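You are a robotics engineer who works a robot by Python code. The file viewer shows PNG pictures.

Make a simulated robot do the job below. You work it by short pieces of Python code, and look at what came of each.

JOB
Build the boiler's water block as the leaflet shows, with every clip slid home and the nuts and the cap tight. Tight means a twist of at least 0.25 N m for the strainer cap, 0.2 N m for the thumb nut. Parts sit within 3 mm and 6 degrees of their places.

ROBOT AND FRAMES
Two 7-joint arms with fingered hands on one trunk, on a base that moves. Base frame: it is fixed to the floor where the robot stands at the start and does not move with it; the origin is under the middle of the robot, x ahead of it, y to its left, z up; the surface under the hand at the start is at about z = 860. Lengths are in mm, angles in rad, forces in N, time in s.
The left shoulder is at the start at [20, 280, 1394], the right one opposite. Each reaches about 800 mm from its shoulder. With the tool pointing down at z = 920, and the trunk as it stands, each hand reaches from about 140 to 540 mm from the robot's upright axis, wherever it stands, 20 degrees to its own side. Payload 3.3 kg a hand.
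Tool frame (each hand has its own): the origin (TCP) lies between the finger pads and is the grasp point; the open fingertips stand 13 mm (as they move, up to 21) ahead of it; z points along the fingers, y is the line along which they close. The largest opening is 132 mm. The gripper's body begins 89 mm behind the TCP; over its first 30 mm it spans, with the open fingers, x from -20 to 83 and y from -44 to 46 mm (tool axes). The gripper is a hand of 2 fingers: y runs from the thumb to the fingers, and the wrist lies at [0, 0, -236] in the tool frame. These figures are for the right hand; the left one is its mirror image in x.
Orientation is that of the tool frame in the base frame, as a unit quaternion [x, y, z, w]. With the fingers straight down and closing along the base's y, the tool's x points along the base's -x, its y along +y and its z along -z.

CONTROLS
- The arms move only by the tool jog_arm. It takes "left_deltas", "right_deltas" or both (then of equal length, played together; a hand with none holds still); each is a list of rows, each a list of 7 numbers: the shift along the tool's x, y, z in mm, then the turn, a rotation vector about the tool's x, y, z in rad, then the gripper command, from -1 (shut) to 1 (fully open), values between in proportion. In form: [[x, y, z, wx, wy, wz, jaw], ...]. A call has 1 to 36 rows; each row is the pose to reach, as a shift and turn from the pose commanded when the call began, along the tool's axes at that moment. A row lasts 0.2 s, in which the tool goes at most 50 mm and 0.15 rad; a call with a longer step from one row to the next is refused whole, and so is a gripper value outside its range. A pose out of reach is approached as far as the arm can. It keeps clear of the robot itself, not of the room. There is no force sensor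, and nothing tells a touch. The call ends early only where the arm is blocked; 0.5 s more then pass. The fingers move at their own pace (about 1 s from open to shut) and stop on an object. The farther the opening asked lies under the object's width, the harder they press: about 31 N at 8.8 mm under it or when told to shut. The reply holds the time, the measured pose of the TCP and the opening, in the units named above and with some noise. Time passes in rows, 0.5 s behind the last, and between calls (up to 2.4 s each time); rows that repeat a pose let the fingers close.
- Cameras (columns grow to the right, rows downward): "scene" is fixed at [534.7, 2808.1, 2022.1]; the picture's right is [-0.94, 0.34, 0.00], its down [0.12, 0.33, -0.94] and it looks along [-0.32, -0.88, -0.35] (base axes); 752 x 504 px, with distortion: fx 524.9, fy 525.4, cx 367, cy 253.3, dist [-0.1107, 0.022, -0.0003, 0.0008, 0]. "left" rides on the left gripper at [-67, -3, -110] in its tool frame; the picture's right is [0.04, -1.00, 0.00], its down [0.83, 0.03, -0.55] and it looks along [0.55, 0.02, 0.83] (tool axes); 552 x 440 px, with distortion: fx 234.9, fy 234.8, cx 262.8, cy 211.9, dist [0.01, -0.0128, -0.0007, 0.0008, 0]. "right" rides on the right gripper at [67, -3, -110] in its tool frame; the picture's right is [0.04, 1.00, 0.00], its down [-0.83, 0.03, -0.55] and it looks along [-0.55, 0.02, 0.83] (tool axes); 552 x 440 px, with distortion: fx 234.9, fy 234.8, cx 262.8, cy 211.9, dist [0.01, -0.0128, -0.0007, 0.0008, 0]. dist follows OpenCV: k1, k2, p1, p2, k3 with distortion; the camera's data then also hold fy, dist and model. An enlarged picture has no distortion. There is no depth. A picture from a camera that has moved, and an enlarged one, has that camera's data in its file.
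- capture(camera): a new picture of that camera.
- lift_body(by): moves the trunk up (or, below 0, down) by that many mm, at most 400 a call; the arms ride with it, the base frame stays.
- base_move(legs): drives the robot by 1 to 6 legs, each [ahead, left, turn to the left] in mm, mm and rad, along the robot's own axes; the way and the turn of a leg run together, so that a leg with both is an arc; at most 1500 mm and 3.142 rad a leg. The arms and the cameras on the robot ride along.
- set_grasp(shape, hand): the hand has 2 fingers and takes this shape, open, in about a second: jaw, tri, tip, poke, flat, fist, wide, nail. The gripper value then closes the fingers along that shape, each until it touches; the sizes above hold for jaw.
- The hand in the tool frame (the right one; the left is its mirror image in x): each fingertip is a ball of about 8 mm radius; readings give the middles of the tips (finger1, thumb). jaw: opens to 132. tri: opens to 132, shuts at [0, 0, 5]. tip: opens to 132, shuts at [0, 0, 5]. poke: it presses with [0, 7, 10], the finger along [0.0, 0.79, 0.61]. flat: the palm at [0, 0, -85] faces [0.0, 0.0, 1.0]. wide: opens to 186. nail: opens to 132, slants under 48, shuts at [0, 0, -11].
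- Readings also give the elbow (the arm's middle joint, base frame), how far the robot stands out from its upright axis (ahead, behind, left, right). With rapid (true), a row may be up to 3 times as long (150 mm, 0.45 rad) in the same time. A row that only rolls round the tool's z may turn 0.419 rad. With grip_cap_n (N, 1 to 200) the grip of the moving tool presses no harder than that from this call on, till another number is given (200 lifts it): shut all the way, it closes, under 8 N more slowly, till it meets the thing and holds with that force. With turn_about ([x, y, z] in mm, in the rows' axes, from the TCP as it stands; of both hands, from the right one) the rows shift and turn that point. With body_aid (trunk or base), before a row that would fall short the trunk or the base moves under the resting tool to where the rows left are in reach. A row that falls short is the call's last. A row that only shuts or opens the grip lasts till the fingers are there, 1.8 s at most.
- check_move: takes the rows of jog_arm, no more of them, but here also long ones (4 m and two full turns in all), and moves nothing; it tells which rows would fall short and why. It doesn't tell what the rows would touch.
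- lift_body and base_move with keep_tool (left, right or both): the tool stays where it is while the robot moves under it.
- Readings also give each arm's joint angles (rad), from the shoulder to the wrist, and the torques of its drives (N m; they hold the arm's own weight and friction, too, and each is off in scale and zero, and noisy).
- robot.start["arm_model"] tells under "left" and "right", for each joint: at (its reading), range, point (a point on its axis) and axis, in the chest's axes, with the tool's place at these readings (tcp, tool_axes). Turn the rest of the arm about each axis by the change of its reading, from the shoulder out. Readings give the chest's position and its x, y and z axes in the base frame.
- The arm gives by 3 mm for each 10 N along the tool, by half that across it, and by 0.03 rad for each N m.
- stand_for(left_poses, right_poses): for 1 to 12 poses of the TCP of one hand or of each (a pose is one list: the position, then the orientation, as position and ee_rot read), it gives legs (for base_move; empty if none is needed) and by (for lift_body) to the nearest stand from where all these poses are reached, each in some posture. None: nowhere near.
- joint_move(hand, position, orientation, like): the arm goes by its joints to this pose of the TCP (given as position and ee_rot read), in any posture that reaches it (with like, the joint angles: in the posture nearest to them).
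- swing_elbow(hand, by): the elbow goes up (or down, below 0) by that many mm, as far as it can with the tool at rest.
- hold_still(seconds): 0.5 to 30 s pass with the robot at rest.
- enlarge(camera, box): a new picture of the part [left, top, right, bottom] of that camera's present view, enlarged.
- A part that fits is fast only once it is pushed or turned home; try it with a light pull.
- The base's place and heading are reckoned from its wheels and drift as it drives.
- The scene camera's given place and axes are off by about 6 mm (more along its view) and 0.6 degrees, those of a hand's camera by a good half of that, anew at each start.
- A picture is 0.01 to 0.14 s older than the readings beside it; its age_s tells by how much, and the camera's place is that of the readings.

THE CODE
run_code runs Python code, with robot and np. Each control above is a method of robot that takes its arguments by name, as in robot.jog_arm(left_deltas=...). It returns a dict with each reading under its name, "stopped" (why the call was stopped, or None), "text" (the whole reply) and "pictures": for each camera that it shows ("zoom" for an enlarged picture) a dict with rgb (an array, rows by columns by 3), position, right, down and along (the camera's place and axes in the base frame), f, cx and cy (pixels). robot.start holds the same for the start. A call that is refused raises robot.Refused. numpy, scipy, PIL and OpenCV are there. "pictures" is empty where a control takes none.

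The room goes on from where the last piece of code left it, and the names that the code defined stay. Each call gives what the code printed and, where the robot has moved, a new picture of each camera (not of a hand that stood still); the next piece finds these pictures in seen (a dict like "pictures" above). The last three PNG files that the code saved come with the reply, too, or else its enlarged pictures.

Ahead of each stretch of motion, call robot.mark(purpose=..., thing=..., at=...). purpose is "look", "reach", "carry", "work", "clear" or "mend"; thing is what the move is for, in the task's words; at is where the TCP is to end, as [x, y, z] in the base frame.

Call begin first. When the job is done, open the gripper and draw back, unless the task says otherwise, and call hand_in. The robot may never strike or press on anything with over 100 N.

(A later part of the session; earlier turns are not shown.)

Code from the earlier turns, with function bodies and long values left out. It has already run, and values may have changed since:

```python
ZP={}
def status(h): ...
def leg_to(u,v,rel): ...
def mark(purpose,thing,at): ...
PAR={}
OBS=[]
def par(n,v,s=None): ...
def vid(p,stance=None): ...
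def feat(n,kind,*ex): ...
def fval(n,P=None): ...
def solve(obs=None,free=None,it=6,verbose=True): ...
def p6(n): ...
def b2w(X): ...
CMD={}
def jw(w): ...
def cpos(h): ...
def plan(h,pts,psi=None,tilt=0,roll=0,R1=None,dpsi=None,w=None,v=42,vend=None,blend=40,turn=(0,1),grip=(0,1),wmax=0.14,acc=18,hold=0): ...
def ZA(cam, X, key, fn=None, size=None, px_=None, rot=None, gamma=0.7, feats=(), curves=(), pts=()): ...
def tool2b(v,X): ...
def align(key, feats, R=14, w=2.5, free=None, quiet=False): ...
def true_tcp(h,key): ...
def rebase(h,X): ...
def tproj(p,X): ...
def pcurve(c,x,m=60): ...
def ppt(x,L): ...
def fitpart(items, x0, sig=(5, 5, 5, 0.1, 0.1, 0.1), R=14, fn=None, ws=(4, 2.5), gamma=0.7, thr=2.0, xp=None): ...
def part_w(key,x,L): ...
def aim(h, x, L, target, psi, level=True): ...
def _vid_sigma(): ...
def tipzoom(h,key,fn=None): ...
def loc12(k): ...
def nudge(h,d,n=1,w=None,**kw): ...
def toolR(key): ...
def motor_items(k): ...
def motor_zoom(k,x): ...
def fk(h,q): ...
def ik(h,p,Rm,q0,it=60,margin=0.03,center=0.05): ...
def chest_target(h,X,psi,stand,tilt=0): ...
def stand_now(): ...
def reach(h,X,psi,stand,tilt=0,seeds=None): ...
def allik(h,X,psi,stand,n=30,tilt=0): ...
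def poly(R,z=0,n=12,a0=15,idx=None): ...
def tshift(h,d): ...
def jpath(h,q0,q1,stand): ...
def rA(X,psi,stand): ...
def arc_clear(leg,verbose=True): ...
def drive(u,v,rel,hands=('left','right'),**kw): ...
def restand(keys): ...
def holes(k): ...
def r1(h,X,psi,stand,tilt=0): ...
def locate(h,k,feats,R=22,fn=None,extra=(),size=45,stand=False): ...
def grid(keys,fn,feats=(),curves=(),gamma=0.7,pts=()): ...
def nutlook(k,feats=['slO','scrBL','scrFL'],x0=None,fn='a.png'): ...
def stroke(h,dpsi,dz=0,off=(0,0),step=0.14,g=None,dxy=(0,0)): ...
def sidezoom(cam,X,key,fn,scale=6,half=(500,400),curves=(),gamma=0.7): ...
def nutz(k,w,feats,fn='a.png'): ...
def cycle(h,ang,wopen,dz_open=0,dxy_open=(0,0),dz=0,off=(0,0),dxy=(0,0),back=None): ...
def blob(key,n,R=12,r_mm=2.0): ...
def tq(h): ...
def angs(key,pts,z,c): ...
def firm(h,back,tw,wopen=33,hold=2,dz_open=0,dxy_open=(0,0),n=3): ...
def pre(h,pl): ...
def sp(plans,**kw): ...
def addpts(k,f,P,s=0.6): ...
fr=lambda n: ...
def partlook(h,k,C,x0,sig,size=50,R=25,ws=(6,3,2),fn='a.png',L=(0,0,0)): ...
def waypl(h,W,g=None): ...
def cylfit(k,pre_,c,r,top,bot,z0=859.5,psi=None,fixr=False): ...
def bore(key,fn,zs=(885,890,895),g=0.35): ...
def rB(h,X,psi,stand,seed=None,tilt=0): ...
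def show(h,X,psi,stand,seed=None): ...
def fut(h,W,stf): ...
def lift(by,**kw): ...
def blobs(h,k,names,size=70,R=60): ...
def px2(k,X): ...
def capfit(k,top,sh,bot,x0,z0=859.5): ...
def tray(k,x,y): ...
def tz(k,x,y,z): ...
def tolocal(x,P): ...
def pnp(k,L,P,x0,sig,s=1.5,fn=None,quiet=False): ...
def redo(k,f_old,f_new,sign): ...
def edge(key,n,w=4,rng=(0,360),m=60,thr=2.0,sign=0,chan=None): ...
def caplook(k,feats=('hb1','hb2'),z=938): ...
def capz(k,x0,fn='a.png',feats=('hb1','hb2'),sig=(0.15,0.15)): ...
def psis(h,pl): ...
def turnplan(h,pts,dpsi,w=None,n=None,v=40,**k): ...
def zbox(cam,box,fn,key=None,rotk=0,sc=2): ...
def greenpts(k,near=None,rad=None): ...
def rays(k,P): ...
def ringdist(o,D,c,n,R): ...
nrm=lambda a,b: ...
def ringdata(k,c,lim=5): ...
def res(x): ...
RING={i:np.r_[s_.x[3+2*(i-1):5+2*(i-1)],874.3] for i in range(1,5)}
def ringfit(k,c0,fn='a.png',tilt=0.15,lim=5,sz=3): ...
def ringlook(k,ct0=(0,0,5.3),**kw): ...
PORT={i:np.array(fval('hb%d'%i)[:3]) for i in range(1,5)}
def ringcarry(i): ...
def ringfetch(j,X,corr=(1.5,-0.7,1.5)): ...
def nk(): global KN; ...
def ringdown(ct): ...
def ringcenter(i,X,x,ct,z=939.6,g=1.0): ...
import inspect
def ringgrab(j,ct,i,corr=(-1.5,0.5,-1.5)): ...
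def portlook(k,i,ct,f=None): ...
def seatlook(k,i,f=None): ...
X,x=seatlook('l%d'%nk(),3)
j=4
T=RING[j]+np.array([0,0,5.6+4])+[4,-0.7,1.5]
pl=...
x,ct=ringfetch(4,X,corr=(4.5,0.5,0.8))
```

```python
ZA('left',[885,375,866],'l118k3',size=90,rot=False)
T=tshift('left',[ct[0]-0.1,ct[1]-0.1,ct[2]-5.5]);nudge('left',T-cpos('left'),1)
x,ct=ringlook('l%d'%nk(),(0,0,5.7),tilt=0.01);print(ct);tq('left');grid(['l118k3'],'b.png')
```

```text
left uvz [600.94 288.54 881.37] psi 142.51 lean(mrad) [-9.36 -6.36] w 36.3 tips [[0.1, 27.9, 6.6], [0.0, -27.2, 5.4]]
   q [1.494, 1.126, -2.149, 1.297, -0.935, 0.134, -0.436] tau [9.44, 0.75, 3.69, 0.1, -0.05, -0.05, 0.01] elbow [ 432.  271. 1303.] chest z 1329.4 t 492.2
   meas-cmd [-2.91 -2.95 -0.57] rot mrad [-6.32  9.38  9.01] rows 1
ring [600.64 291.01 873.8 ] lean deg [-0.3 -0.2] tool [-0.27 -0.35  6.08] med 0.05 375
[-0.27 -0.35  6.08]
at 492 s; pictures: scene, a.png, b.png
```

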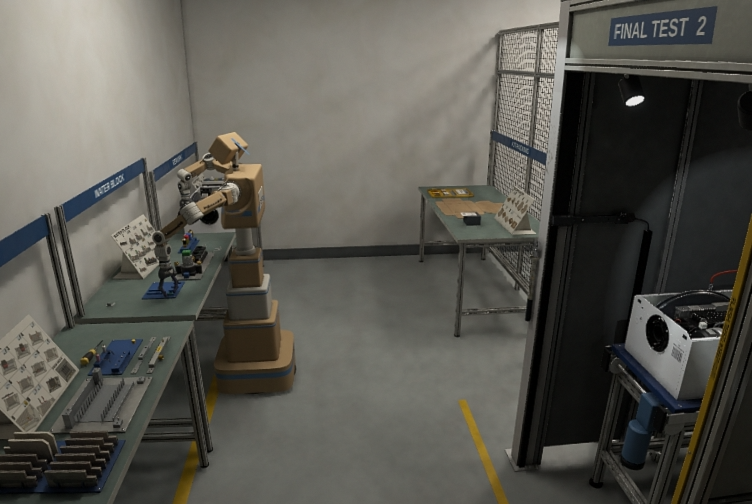

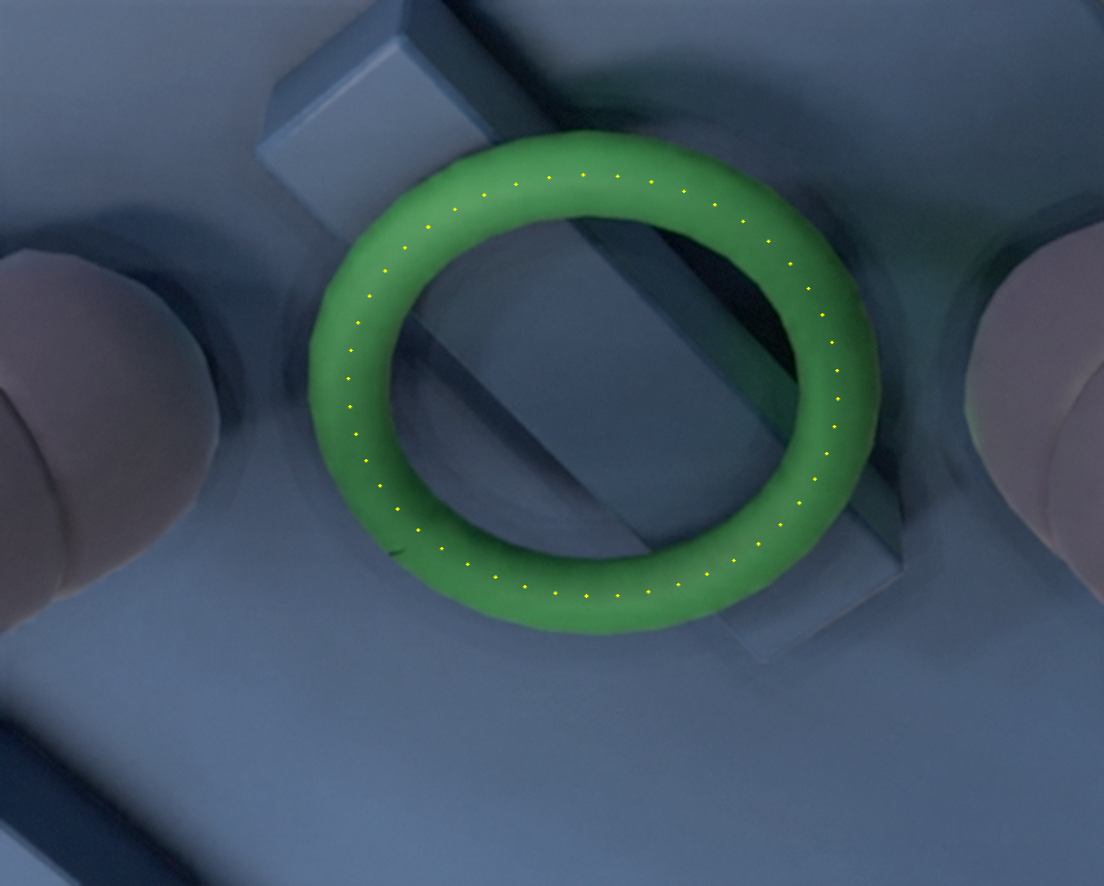

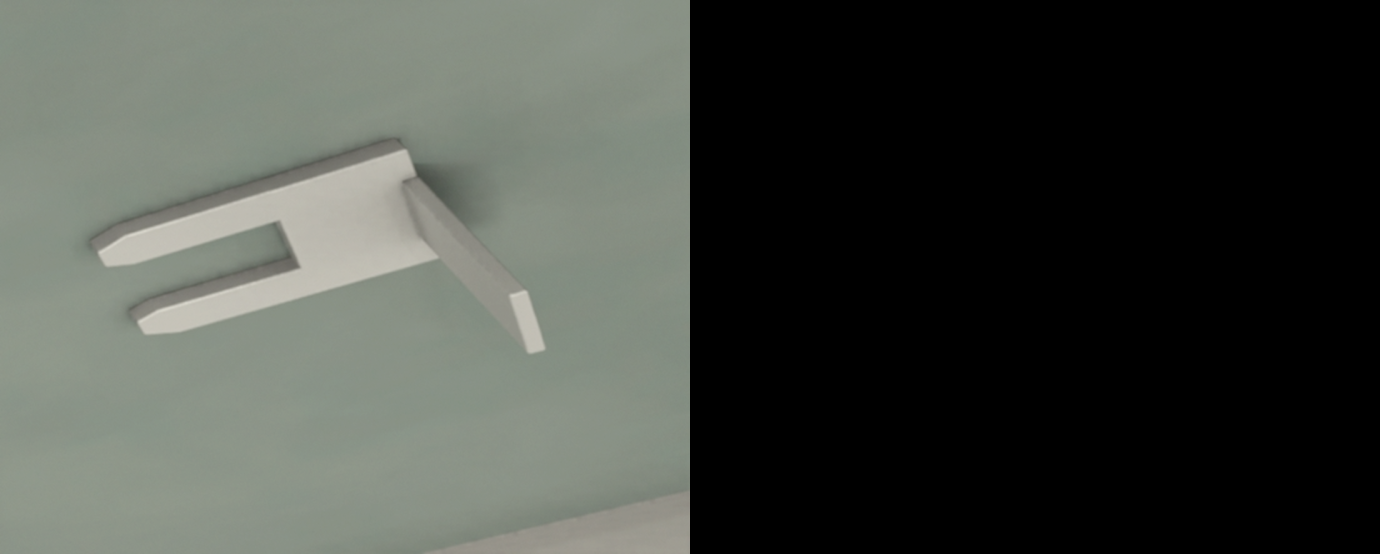

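```python
def portlook(k,i,ct,f=None):
    if f is None: f=['scrFR']+([('hb%d'%(i+1),(190,350))] if i<4 else ['scrBR'])+[('hb%d'%i,(220,320))]
    X=locate('left',k,f,R=22,fn='c.png');x,ct=ringlook(k+'o',ct,sz=0.4);print('off',x[:3]-PORT[i]);return X,x,ct
X,x,ct=ringgrab(4,ct,4,corr=(-4.5,-2.5,-1.5));print(X,ct);tq('left')
```

```text
left uvz [599.74 290.17 882.17] psi 142.41 lean(mrad) [-7.02 -4.76] w 19.9 tips [[0.0, 20.5, 5.3], [0.5, -20.4, 5.7]]
   q [1.496, 1.129, -2.149, 1.297, -0.934, 0.134, -0.438] tau [8.11, 0.3, 3.01, -0.59, -0.36, 0.16, -0.02] elbow [ 431.  273. 1306.] chest z 1329.5 t 492.9
   meas-cmd [0.12 0.22 2.07] rot mrad [-4.74  7.03  7.22] rows 1
ring [598.66 289.84 873.04] lean deg [-1.  -0.5] tool [-0.11  0.44  6.7 ] med 0.07 378
left hand would fall short: row 20, 21 (row 20: the arm would meet the robot's body; short by 17.0 mm and 0.0 rad; the last pose is in reach with the trunk moved by -50.0 mm; with body_aid the robot looks for a place from which the rows are in reach)
left fingertips at the last pose, as now bent (base frame): [[446.0, -418.0, 940.0], [486.0, -429.0, 939.0]]
Traceback (most recent call last):
  File "code199", line 4, in <module>
    X,x,ct=ringgrab(4,ct,4,corr=(-4.5,-2.5,-1.5));print(X,ct);tq('left')
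           ~~~~~~~~^^^^^^^^^^^^^^^^^^^^^^^^^^^^^^
  File "code191", line 10, in ringgrab
    sp({'left':pl},grip_cap_n=5);return portlook('l%d'%nk(),i,ct)
    ~~^^^^^^^^^^^^^^^^^^^^^^^^^^
  File "code102", line 11, in sp
    if not ok: raise Exception('not in reach')
               ^^^^^^^^^^^^^^^^^^^^^^^^^^^^^^^
Exception: not in reach
at 493 s; pictures: scene, left, b.png
```

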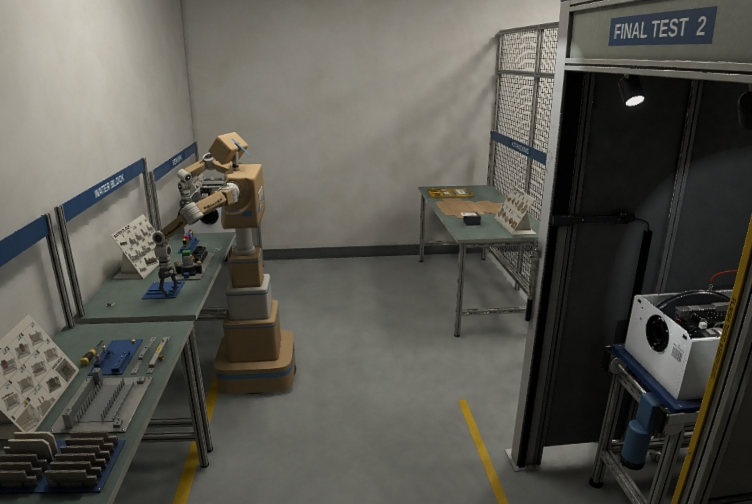

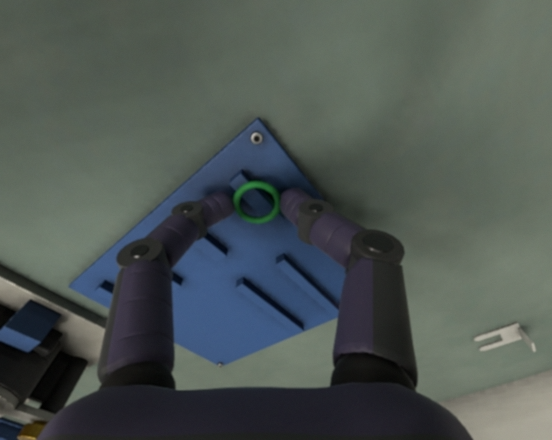

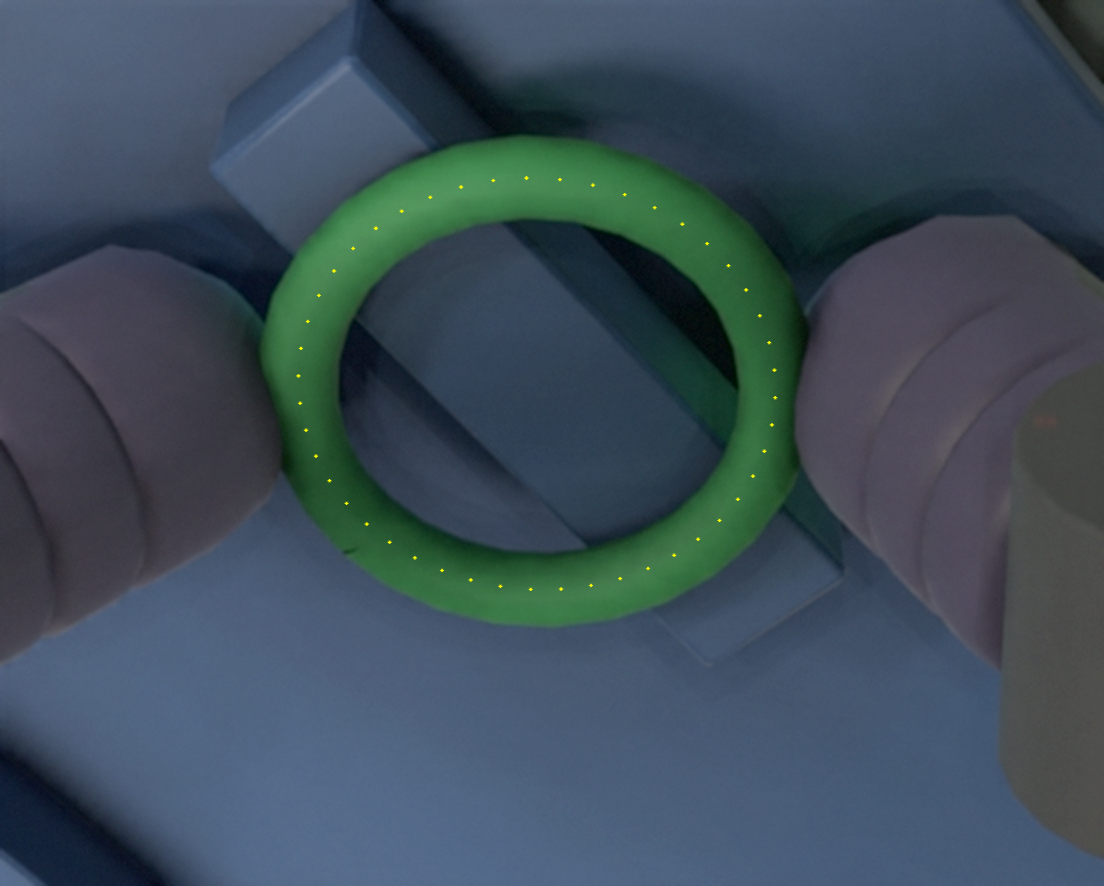

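```python
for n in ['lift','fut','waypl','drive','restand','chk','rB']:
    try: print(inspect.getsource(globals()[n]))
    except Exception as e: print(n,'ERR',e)
x,ct=ringlook('l%d'%nk(),fn='b.png');status('left');status('right')
```

```text
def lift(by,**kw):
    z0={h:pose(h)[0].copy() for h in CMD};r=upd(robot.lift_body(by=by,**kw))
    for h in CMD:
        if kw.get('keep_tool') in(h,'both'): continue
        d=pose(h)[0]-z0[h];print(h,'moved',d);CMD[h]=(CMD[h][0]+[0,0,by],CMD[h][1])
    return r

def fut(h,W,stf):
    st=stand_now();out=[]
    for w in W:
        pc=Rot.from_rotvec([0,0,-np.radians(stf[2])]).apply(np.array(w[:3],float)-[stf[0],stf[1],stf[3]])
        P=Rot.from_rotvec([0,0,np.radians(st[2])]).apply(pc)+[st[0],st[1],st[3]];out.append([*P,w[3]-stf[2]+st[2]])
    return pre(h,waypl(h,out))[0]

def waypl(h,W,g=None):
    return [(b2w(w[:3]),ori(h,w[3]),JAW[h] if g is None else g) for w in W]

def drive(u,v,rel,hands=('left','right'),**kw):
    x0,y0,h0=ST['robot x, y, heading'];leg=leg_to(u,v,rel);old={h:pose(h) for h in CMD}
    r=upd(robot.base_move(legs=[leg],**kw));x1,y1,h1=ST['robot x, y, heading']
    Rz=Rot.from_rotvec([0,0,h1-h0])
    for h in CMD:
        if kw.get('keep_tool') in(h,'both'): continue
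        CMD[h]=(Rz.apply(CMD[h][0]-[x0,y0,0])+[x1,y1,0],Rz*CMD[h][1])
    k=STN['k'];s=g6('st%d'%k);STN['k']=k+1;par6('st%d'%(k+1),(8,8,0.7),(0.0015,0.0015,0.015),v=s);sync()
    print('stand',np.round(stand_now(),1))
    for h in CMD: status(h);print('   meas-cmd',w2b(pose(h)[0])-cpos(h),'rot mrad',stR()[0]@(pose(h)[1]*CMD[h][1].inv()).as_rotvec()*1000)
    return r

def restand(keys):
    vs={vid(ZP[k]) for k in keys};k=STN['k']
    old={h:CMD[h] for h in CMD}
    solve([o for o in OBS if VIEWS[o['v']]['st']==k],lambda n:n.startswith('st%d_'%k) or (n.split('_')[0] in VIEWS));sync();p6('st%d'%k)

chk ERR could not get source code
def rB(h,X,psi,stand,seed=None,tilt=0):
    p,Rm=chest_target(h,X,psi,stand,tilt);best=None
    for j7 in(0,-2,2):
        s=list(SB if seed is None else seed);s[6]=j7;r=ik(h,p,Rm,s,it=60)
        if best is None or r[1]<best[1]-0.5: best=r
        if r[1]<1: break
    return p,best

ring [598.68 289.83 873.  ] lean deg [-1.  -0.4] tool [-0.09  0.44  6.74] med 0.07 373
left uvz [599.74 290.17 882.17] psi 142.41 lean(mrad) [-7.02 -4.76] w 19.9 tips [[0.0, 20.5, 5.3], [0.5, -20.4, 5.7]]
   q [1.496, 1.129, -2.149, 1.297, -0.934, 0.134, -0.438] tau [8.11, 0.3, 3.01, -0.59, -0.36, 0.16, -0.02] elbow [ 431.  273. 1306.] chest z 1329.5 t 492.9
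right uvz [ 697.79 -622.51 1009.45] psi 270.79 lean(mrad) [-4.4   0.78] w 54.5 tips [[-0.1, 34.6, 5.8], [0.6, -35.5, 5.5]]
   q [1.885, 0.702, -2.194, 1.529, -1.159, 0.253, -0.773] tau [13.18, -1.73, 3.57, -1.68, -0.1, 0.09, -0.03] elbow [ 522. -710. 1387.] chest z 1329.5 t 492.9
at 493 s; pictures: b.png
```

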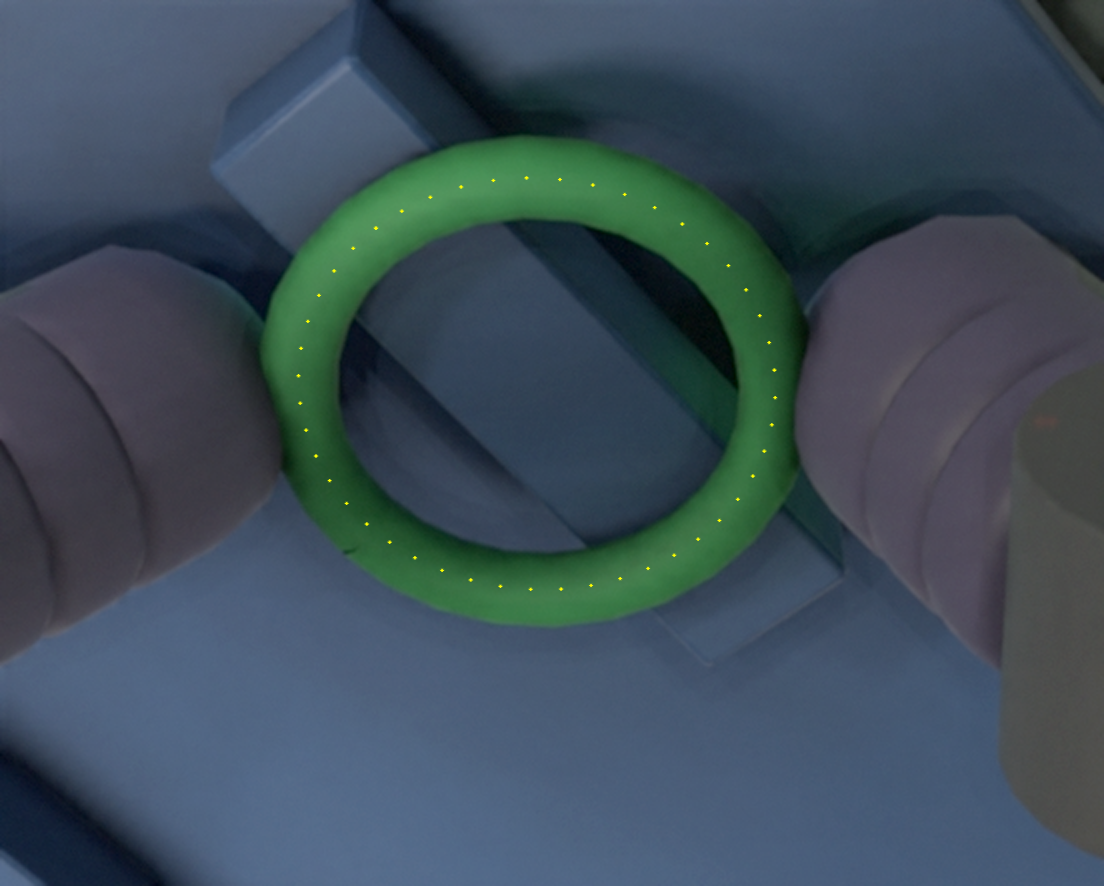

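```python
st=stand_now();print(st)
for zc in (1300,1280,1265,1250):
    W=[[600,290,905,142],[640,265,935,135],[672,40,962+(1329-zc),110],[668,-60,962,100],[600,-266,958,90],[559,-291,954,90],[559,-291,940,90]]
    print(zc,'L',fut('left',W,(st[0],st[1],st[2],zc)))
for zc in (1329,1300,1280,1265):
  for S in ((262,-150,0),(262,-130,0)):
    W=[[683,-518,990,270],[683,-518,925,270],[683,-518,1010,270],[620,-330,1030,270],[564,-126,1010,270],[564,-126,950,270]]
    print(zc,S,'R',fut('right',W,(*S,zc)))
```

```text
(np.float64(271.4365155346977), np.float64(-260.34710551041525), np.float64(0.08853868309400961), 1329.5)
left hand would fall short: row 6, 7 (row 6: the arm would meet the robot's body; short by 12.0 mm and 0.0 rad; the last pose is in reach with the trunk moved by -50.0 mm; with body_aid the robot looks for a place from which the rows are in reach)
left fingertips at the last pose, as now bent (base frame): [[446.0, -419.0, 966.0], [485.0, -430.0, 965.0]]
1300 L False
left hand would fall short: row 7 (row 7: the arm would meet the robot's body; short by 6.0 mm and 0.0 rad; another posture of the arm reaches the last pose; with body_aid the robot looks for a place from which the rows are in reach)
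left fingertips at the last pose, as now bent (base frame): [[446.0, -419.0, 986.0], [486.0, -430.0, 985.0]]
1280 L False
1265 L True
left hand would fall short: row 6 (row 6: the arm would meet the robot's body; short by 10.0 mm and 0.0 rad; another posture of the arm reaches the last pose; with body_aid the robot looks for a place from which the rows are in reach)
left fingertips at the last pose, as now bent (base frame): [[446.0, -419.0, 1016.0], [486.0, -430.0, 1015.0]]
1250 L False
1329 (262, -150, 0) R True
1329 (262, -130, 0) R True
1300 (262, -150, 0) R True
1300 (262, -130, 0) R True
1280 (262, -150, 0) R True
1280 (262, -130, 0) R True
1265 (262, -150, 0) R True
1265 (262, -130, 0) R True
at 493 s; pictures: scene
```

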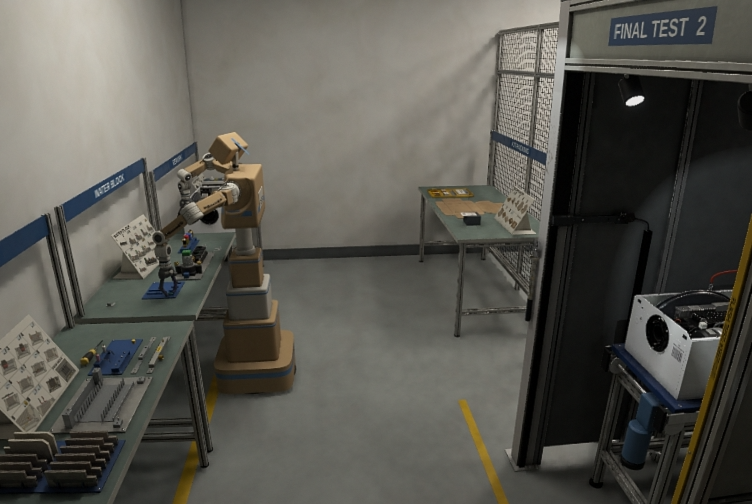

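```python
mark('carry','O-ring into port 4',[564,-287.7,941])
c0=cpos('left')
pl=plan('left',[c0+[0,0,22],[640,c0[1]-25,935],[672,40,962],[668,-60,962],[600,-215,960],[559.5,-246,956]],psi=90,v=36,blend=30,turn=(0.1,0.8))
sp({'left':pl},grip_cap_n=5)
x,ct=ringlook('l%d'%nk(),(0,0.4,6.7),sz=0.6)
```

```text
left uvz [ 562.7  -247.84  957.6 ] psi 90.38 lean(mrad) [-10.8  -4.4] w 24.6 tips [[0.1, 20.3, 5.3], [0.2, -20.5, 4.0]]
   q [1.611, -0.166, -1.895, 1.632, -1.232, 0.021, 0.227] tau [11.18, 0.72, 4.54, 0.62, -0.01, -0.08, -0.03] elbow [ 573.  -54. 1332.] chest z 1330.0 t 498.1
   meas-cmd [ 3.2  -1.84  1.6 ] rot mrad [-4.37 10.81  6.56] rows 20
ring [ 562.32 -245.4   951.34] lean deg [-0.9  1.6] tool [0.06 0.05 5.68] med 0.08 440
at 498 s; pictures: scene, left, a.png
```

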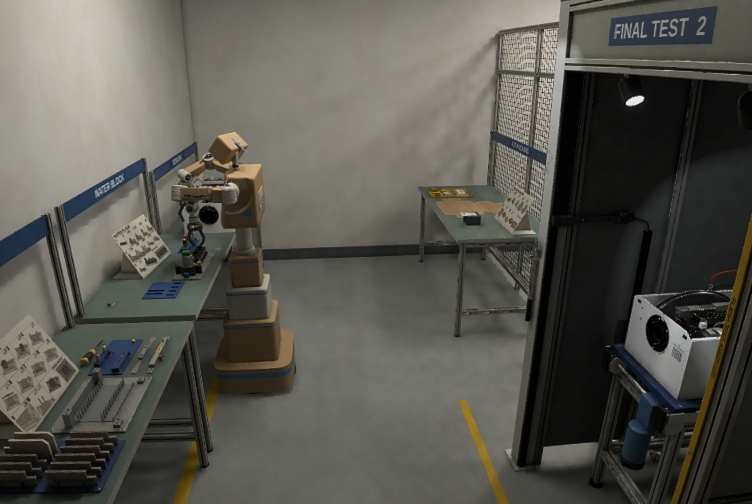

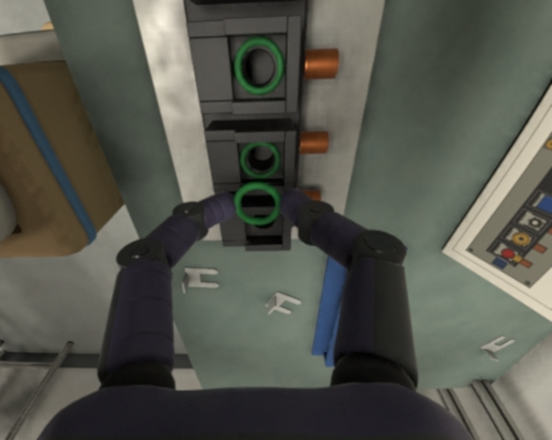

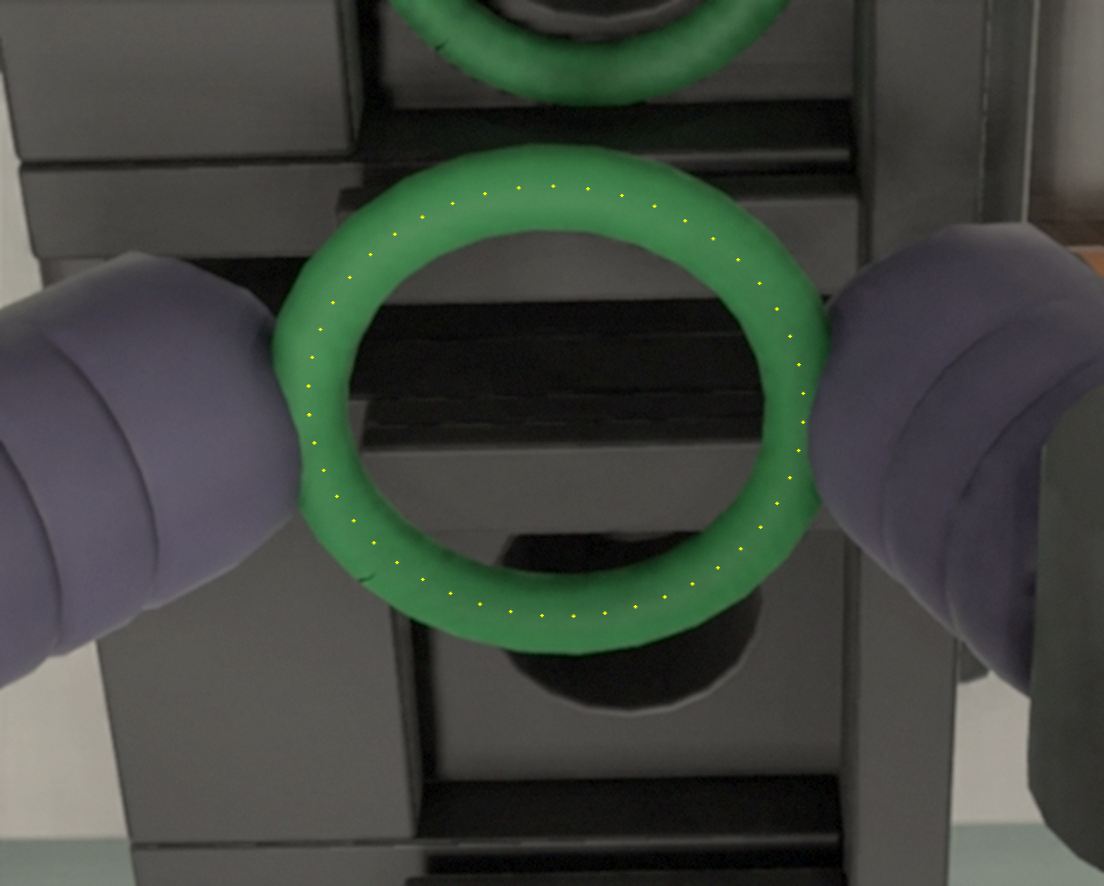

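```python
rebase('left',np.array([562.7,-247.3,958.0]))
ok,_=pre('left',plan('left',[[564,-287.7,950],[564,-288.5,940.5]],v=20))
print(ok)
if not ok:
    st=stand_now();print(leg_to(st[0]+1,st[1]-41,st[2]))
    r=drive(st[0]+1,st[1]-41,st[2]);print(r['stopped'])
    x,ct=ringlook('l%d'%nk(),(0,0.1,5.7),sz=0.6)
```

```text
True
at 498 s; pictures: scene
```

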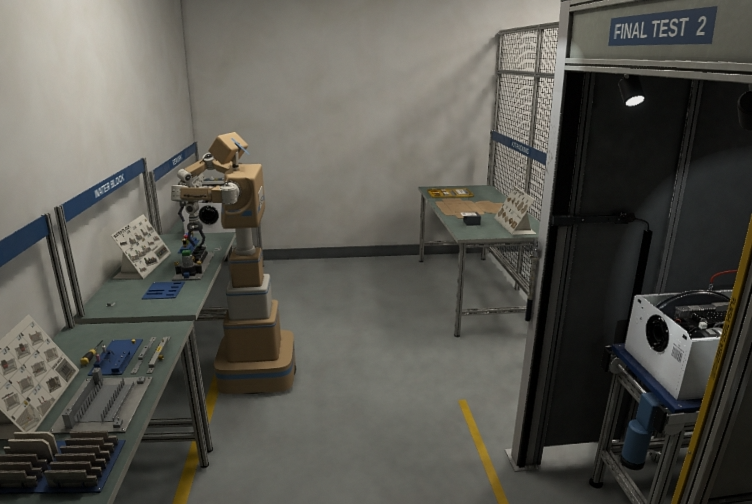

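```python
print(pre('left',plan('left',[[564,-289,950],[564,-292,938]],v=20)))
pl=plan('left',[[564,-284,952],[564,-287.7,944]],v=18,blend=8)
r=sp({'left':pl},grip_cap_n=5);print(r['stopped'])
X,x,ct=portlook('l%d'%nk(),4,ct)
```

```text
left hand would fall short: row 3, 4 (row 3: the arm would meet the robot's body; short by 4.0 mm and 0.0 rad; the last pose is in reach with the trunk moved by -50.0 mm; with body_aid the robot looks for a place from which the rows are in reach)
left fingertips at the last pose, as now bent (base frame): [[448.0, -419.0, 933.0], [487.0, -430.0, 934.0]]
(False, array([ 564.79, -290.89,  932.95]))
left uvz [ 565.54 -285.9   943.46] psi 90.38 lean(mrad) [-12.4  -3.2] w 24.6 tips [[0.1, 20.3, 5.3], [0.2, -20.5, 4.0]]
   q [1.525, -0.3, -1.883, 1.391, -1.265, 0.012, 0.131] tau [10.8, -1.01, 4.49, 0.56, 0.02, -0.1, 0.04] elbow [ 560.  -92. 1313.] chest z 1332.7 t 499.6
   meas-cmd [ 1.54  1.8  -0.54] rot mrad [-3.16 12.41  6.57] rows 4
None
obs 3 median rms 0.81 worst [('l123_scrFR', 'scrFR', 8.2), ('l123_hb4', 'hb4', 0.6), ('l123_scrBR', 'scrBR', 0.2)]
v147 [-0.25 -1.27 -0.98] mrad [-0.46 -0.03  3.9 ] +- [0.12 0.19 0.35 1.57 1.7  1.37]
left true tcp [ 565.19 -285.47  941.96]  -cmd [ 1.19  2.23 -2.04]  reading-true [ 0.35 -0.43  1.5 ] rot-cmd mrad [-4.11 11.24 10.81]
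ring [ 565.1  -285.14  936.96] lean deg [-0.6  0.2] tool [-0.34  0.03  5.  ] med 0.07 373
off [ 1.16  2.58 26.88]
at 500 s; pictures: scene, left, c.png, a.png
```

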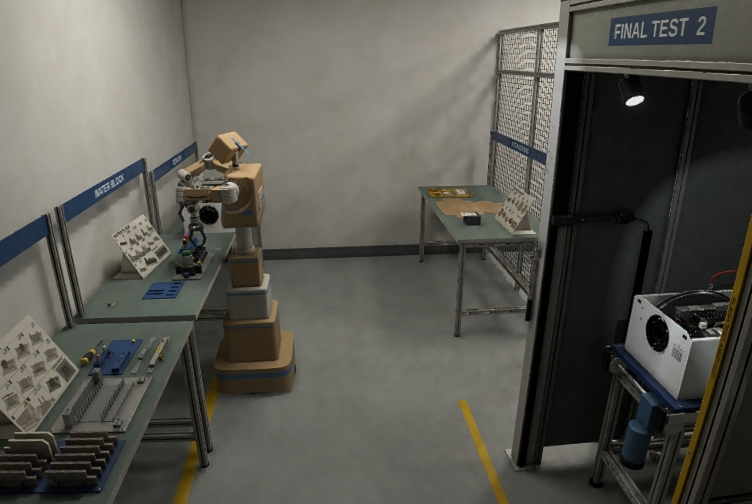

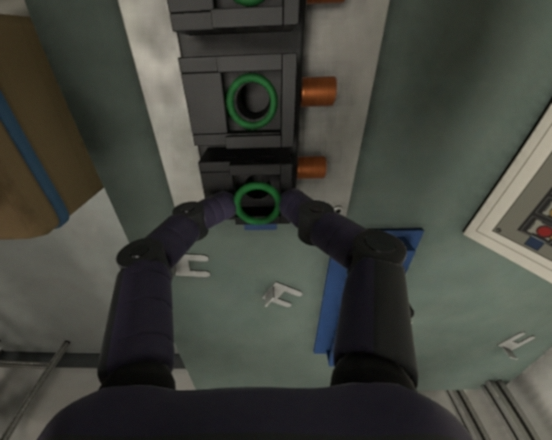

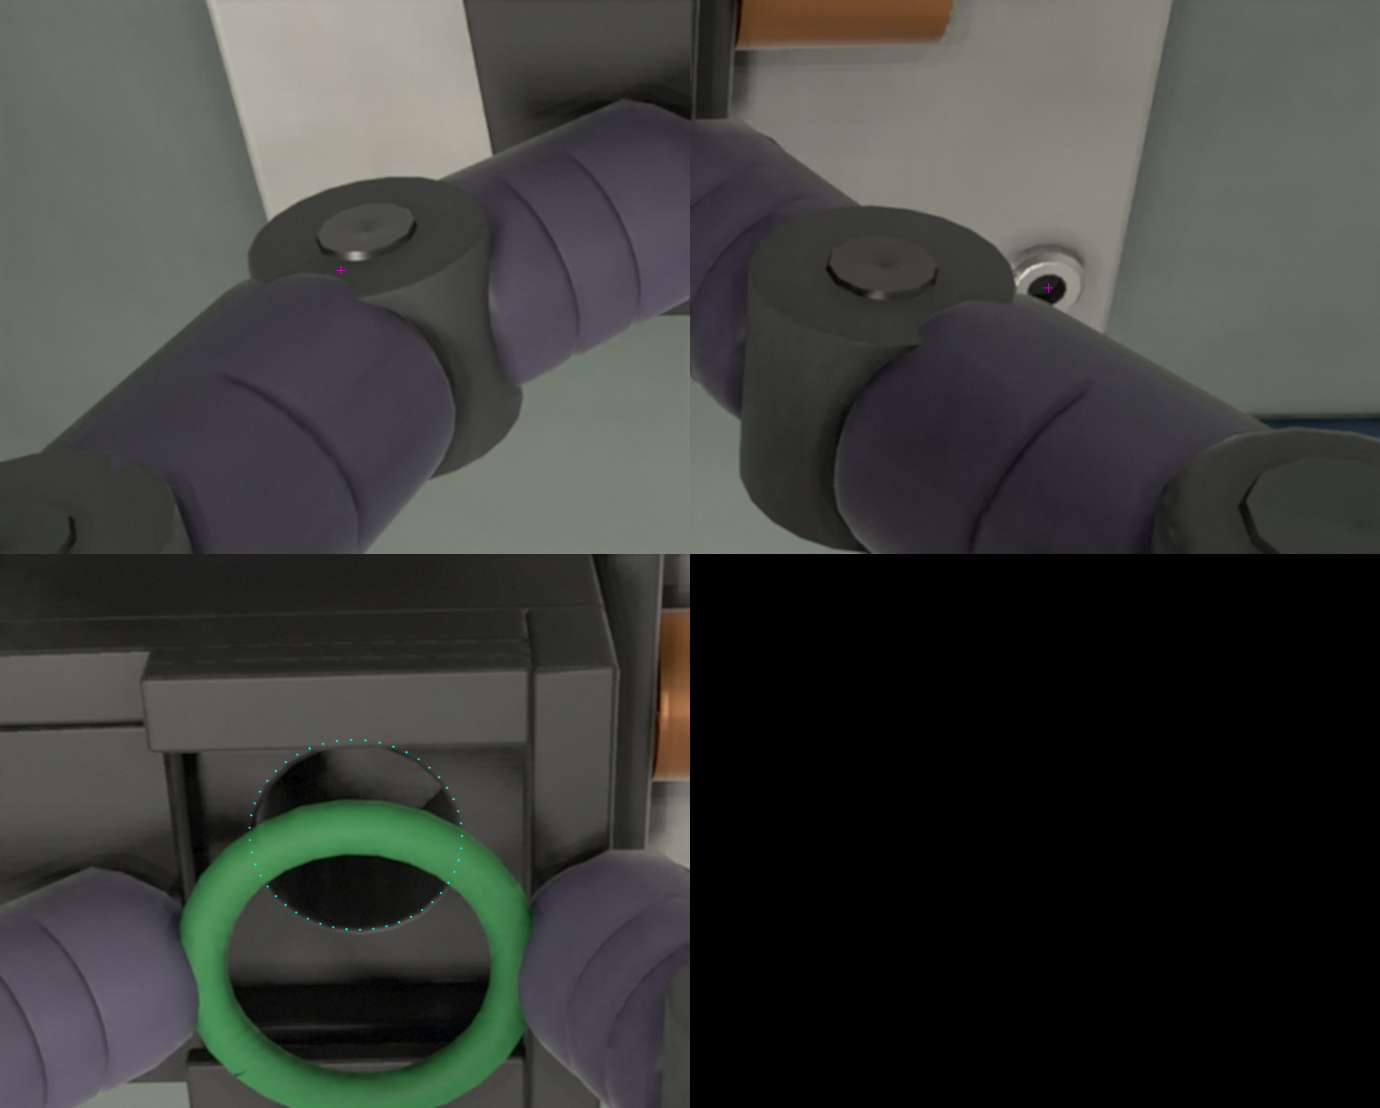

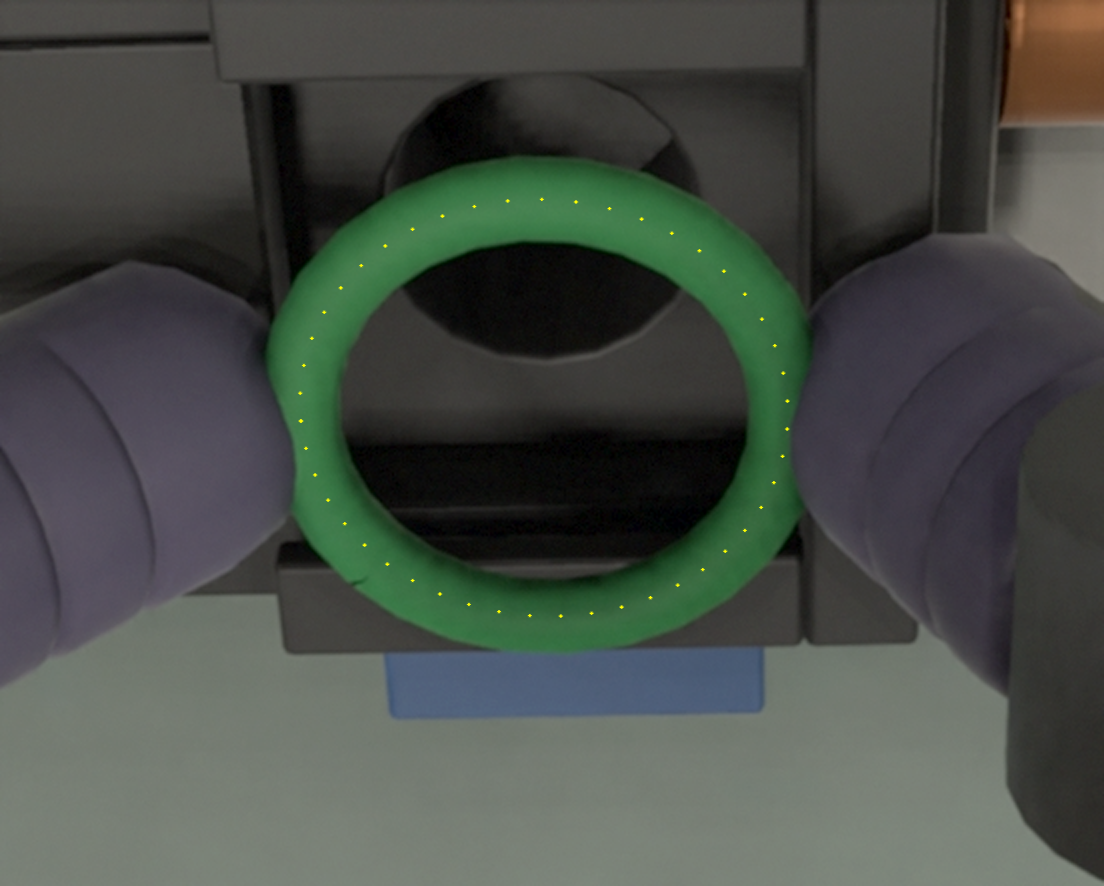

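```python
print({k:round(v,2) for k,v in PAR.items() if '_' not in k})
OBS[:]=[o for o in OBS if o['key'] not in('l123_scrFR','l114_scrBR')]
for i in (1,2,3,4):
    vv='p1V-%d*pitch'%(i-1)
    for sn,sg in (('L','+'),('R','-')):
        feat('ri%s%d'%(sn,i),'line','pU-14','%s%sriV'%(vv,sg),'railZ','pU+14','%s%sriV'%(vv,sg),'railZ') if 'riV' in PAR else None
print(fval('hb2'),PAR['pitch'],PAR['p1V'])
```

```text
{'scU': np.float64(71.97), 'scV0': np.float64(75.1), 'scV1': np.float64(-334.62), 'scZ': np.float64(870.89), 'sd': np.float64(65.98), 'studZ': np.float64(937.51), 'postZ': np.float64(917.75), 'shaftZ': np.float64(906.64), 'slV': np.float64(-69.99), 'slZ': np.float64(929.94), 'p1V': np.float64(-126.12), 'pitch': np.float64(53.87), 'floorZ': np.float64(910.07), 'railZ': np.float64(923.45), 'shelfZ': np.float64(916.82), 'hw': np.float64(21.61), 'backU': np.float64(21.57), 'railF': np.float64(-15.65), 'shelfF': np.float64(-35.69), 'plU': np.float64(81.11), 'plV0': np.float64(83.95), 'plV1': np.float64(-343.99), 'plZ': np.float64(867.43), 'pU': np.float64(563.94), 'hoR': np.float64(41.9), 'reR': 37.0, 'boR': np.float64(30.44), 'reZ': np.float64(912.79), 'slR': np.float64(16.98), 'slI': 11.8, 'hR': np.float64(9.44), 'hoZ': np.float64(917.42), 'tipR': np.float64(8.47), 'hubR': np.float64(8.02), 'hubI': np.float64(3.36), 'discR': np.float64(26.07), 'discZ': np.float64(866.66), 'sealIr': np.float64(30.93), 'postR': np.float64(9.9), 'mhR': np.float64(3.78), 'mtR': np.float64(7.52), 'scR': np.float64(2.11), 'stR': np.float64(2.03), 'vU': np.float64(732.47), 'vV': np.float64(31.64), 'vZ': np.float64(879.16), 'vR': np.float64(10.22), 'vRi': np.float64(7.97), 'vZ0': np.float64(859.49), 'srU': np.float64(846.71), 'srV': np.float64(451.37), 'srZ': np.float64(886.32), 'srR': np.float64(10.28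), 'srZ0': np.float64(859.5), 'hR2': np.float64(9.7)}
[ 563.94 -179.99  910.07    9.7 ] 53.86727013121095 -126.12452546119734
at 500 s; pictures: none, as the robot has not moved
```

```python
par('riV',15.4,0.5);par('bwU',15.4,0.5);par('roV',21.6,0.5);par('rfU',-15.65,0.5);par('boU',21.6,0.5)
for i in (1,2,3,4):
    vv='p1V-%d*pitch'%(i-1)
    for sn,sg in (('L','+'),('R','-')):
        feat('ri%s%d'%(sn,i),'line','pU-14','%s%sriV'%(vv,sg),'railZ','pU+14','%s%sriV'%(vv,sg),'railZ')
        feat('ro%s%d'%(sn,i),'line','pU-14','%s%sroV'%(vv,sg),'railZ','pU+14','%s%sroV'%(vv,sg),'railZ')
        feat('rf%s%d'%(sn,i),'line','pU+rfU','%s%s16.2'%(vv,sg),'railZ','pU+rfU','%s%s20.8'%(vv,sg),'railZ')
    feat('bi%d'%i,'line','pU+bwU','%s-14'%vv,'railZ','pU+bwU','%s+14'%vv,'railZ')
    feat('bo%d'%i,'line','pU+boU','%s-20'%vv,'railZ','pU+boU','%s+20'%vv,'railZ')
SL=lambda i:[n+str(i) for n in ('riL','riR','roL','roR','rfL','rfR','bi','bo')]
v=vid(ZP['l123o'])
solve([o for o in OBS if o['v']==v],lambda n:n.startswith(v+'_'));p6(v);true_tcp('left','l123o')
ZA('left',PORT[3]+[0,0,10],'l123p3',size=60,rot=False);ZA('left',PORT[4]+[0,0,10],'l123p4',size=60,rot=False)
grid(['l117o','l123p4','l116o','l123p3'],'a.png',feats=SL(3)+SL(4)+['hb3','hb4'])
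```

```text
obs 2 median rms 0.66 worst [('l123_scrBR', 'scrBR', 0.6), ('l123_hb4', 'hb4', 0.5)]
v147 [-0.08 -0.91 -0.21] mrad [1.6  0.97 1.1 ] +- [0.14 0.22 0.42 1.66 1.88 1.52]
left true tcp [ 565.27 -285.07  942.74]  -cmd [ 1.27  2.63 -1.26]  reading-true [ 0.27 -0.83  0.72] rot-cmd mrad [-2.37 12.77  8.03]
at 500 s; pictures: a.png
```

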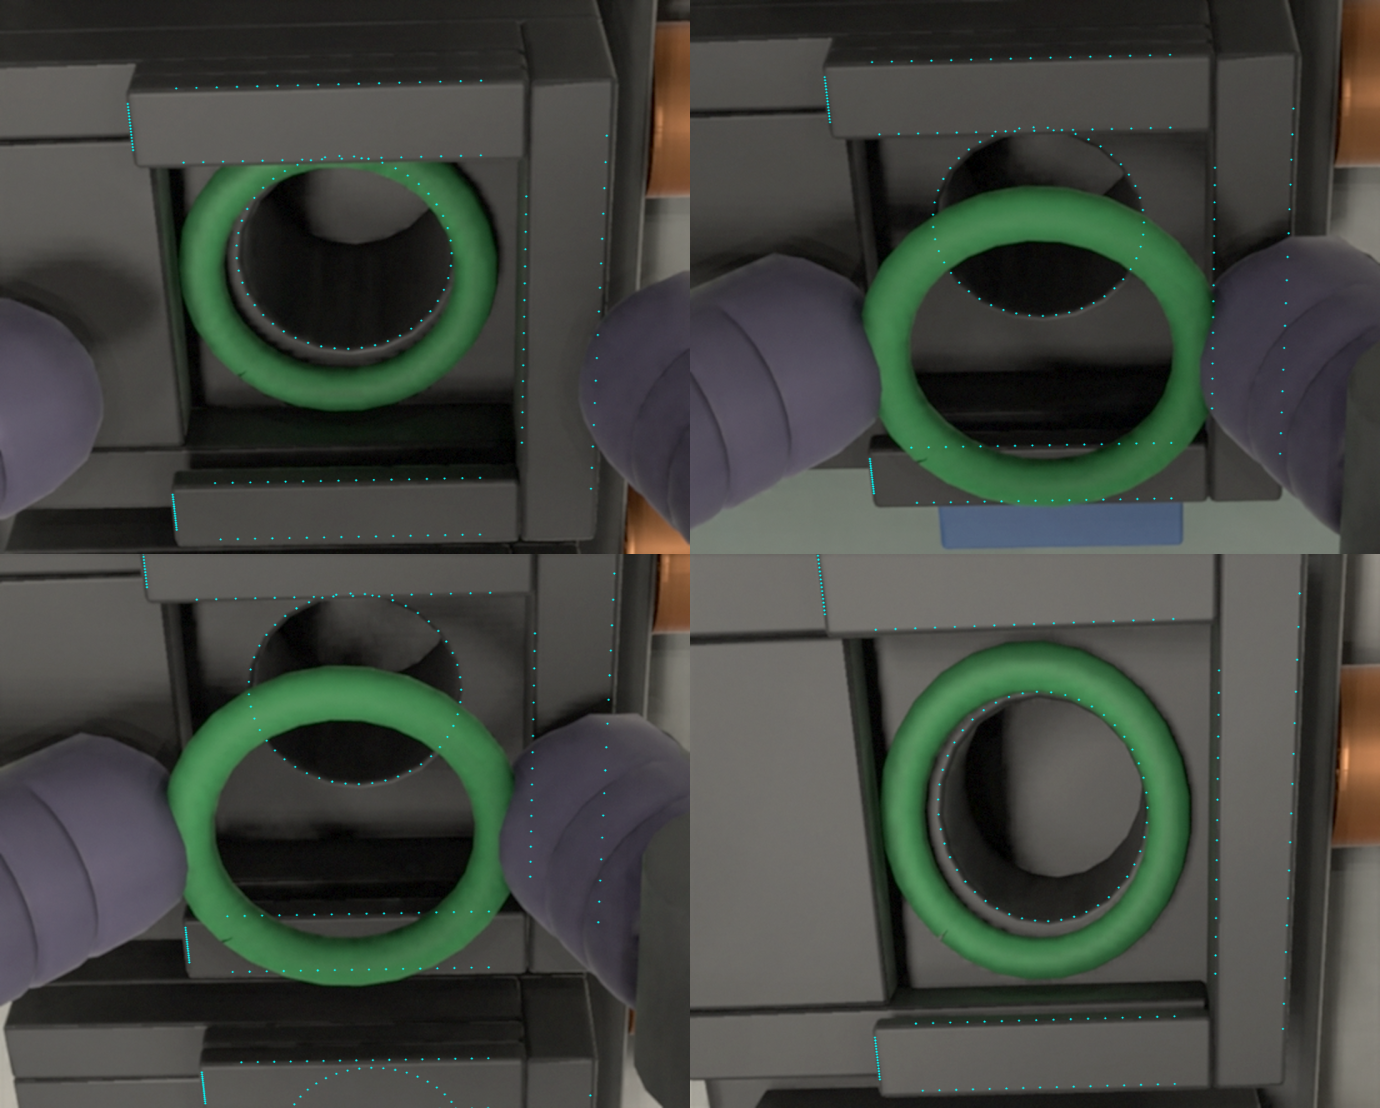

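```python
X=true_tcp('left','l123o');x,ct=ringfit('l123o',tool2b(v,np.array([0,0.1,5.6]))[0],sz=0.4)
rebase('left',X);d=np.r_[PORT[4][:2]-x[:2],-1.0];print(d)
p0,R0=CMD['left'];r=sp({'left':[(b2w(cpos('left')+d*0.5),R0,-1),(b2w(cpos('left')+d),R0,-1)]},grip_cap_n=5);print(r['stopped'])
def portlook4(k,ct):
    X=locate('left',k,['scrBR',('hb4',(220,320)),('hb3',(150,330))],R=22,fn='c.png');x,ct=ringlook(k+'o',ct,sz=0.4);print('off',x[:3]-PORT[4]);return X,x,ct
X,x,ct=portlook4('l%d'%nk(),ct)
```

```text
left true tcp [ 565.27 -285.07  942.74]  -cmd [ 1.27  2.63 -1.26]  reading-true [ 0.27 -0.83  0.72] rot-cmd mrad [-2.37 12.77  8.03]
ring [ 565.18 -284.74  937.74] lean deg [-0.6  0.1] tool [-0.34  0.03  5.  ] med 0.07 373
[-1.23 -2.99 -1.  ]
left uvz [ 564.29 -289.89  941.36] psi 90.31 lean(mrad) [-10.79  -4.39] w 24.6 tips [[0.1, 20.3, 5.3], [0.2, -20.5, 4.0]]
   q [1.454, -0.298, -1.794, 1.349, -1.356, -0.065, 0.084] tau [11.79, -1.59, 4.78, 0.51, -0.12, 0.04, 0.05] elbow [ 554.  -90. 1296.] chest z 1332.6 t 500.7
   meas-cmd [ 0.25 -1.83 -0.38] rot mrad [-4.37 10.8   5.35] rows 2
None
obs 3 median rms 0.82 worst [('l124_scrBR', 'scrBR', 0.7), ('l124_hb3', 'hb3', 0.7), ('l124_hb4', 'hb4', 0.5)]
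v148 [-0.94 -0.86  0.32] mrad [1.55 0.22 2.88] +- [0.08 0.04 0.1  1.54 1.61 0.79]
left true tcp [ 563.67 -288.33  941.97]  -cmd [-0.37 -0.27  0.23]  reading-true [ 0.62 -1.56 -0.61] rot-cmd mrad [-0.88 10.99  8.01]
ring [ 563.59 -288.12  936.76] lean deg [-0.6  0.4] tool [-0.21  0.02  5.21] med 0.1 378
off [-0.35 -0.39 26.69]
at 501 s; pictures: scene, left, c.png, a.png
```

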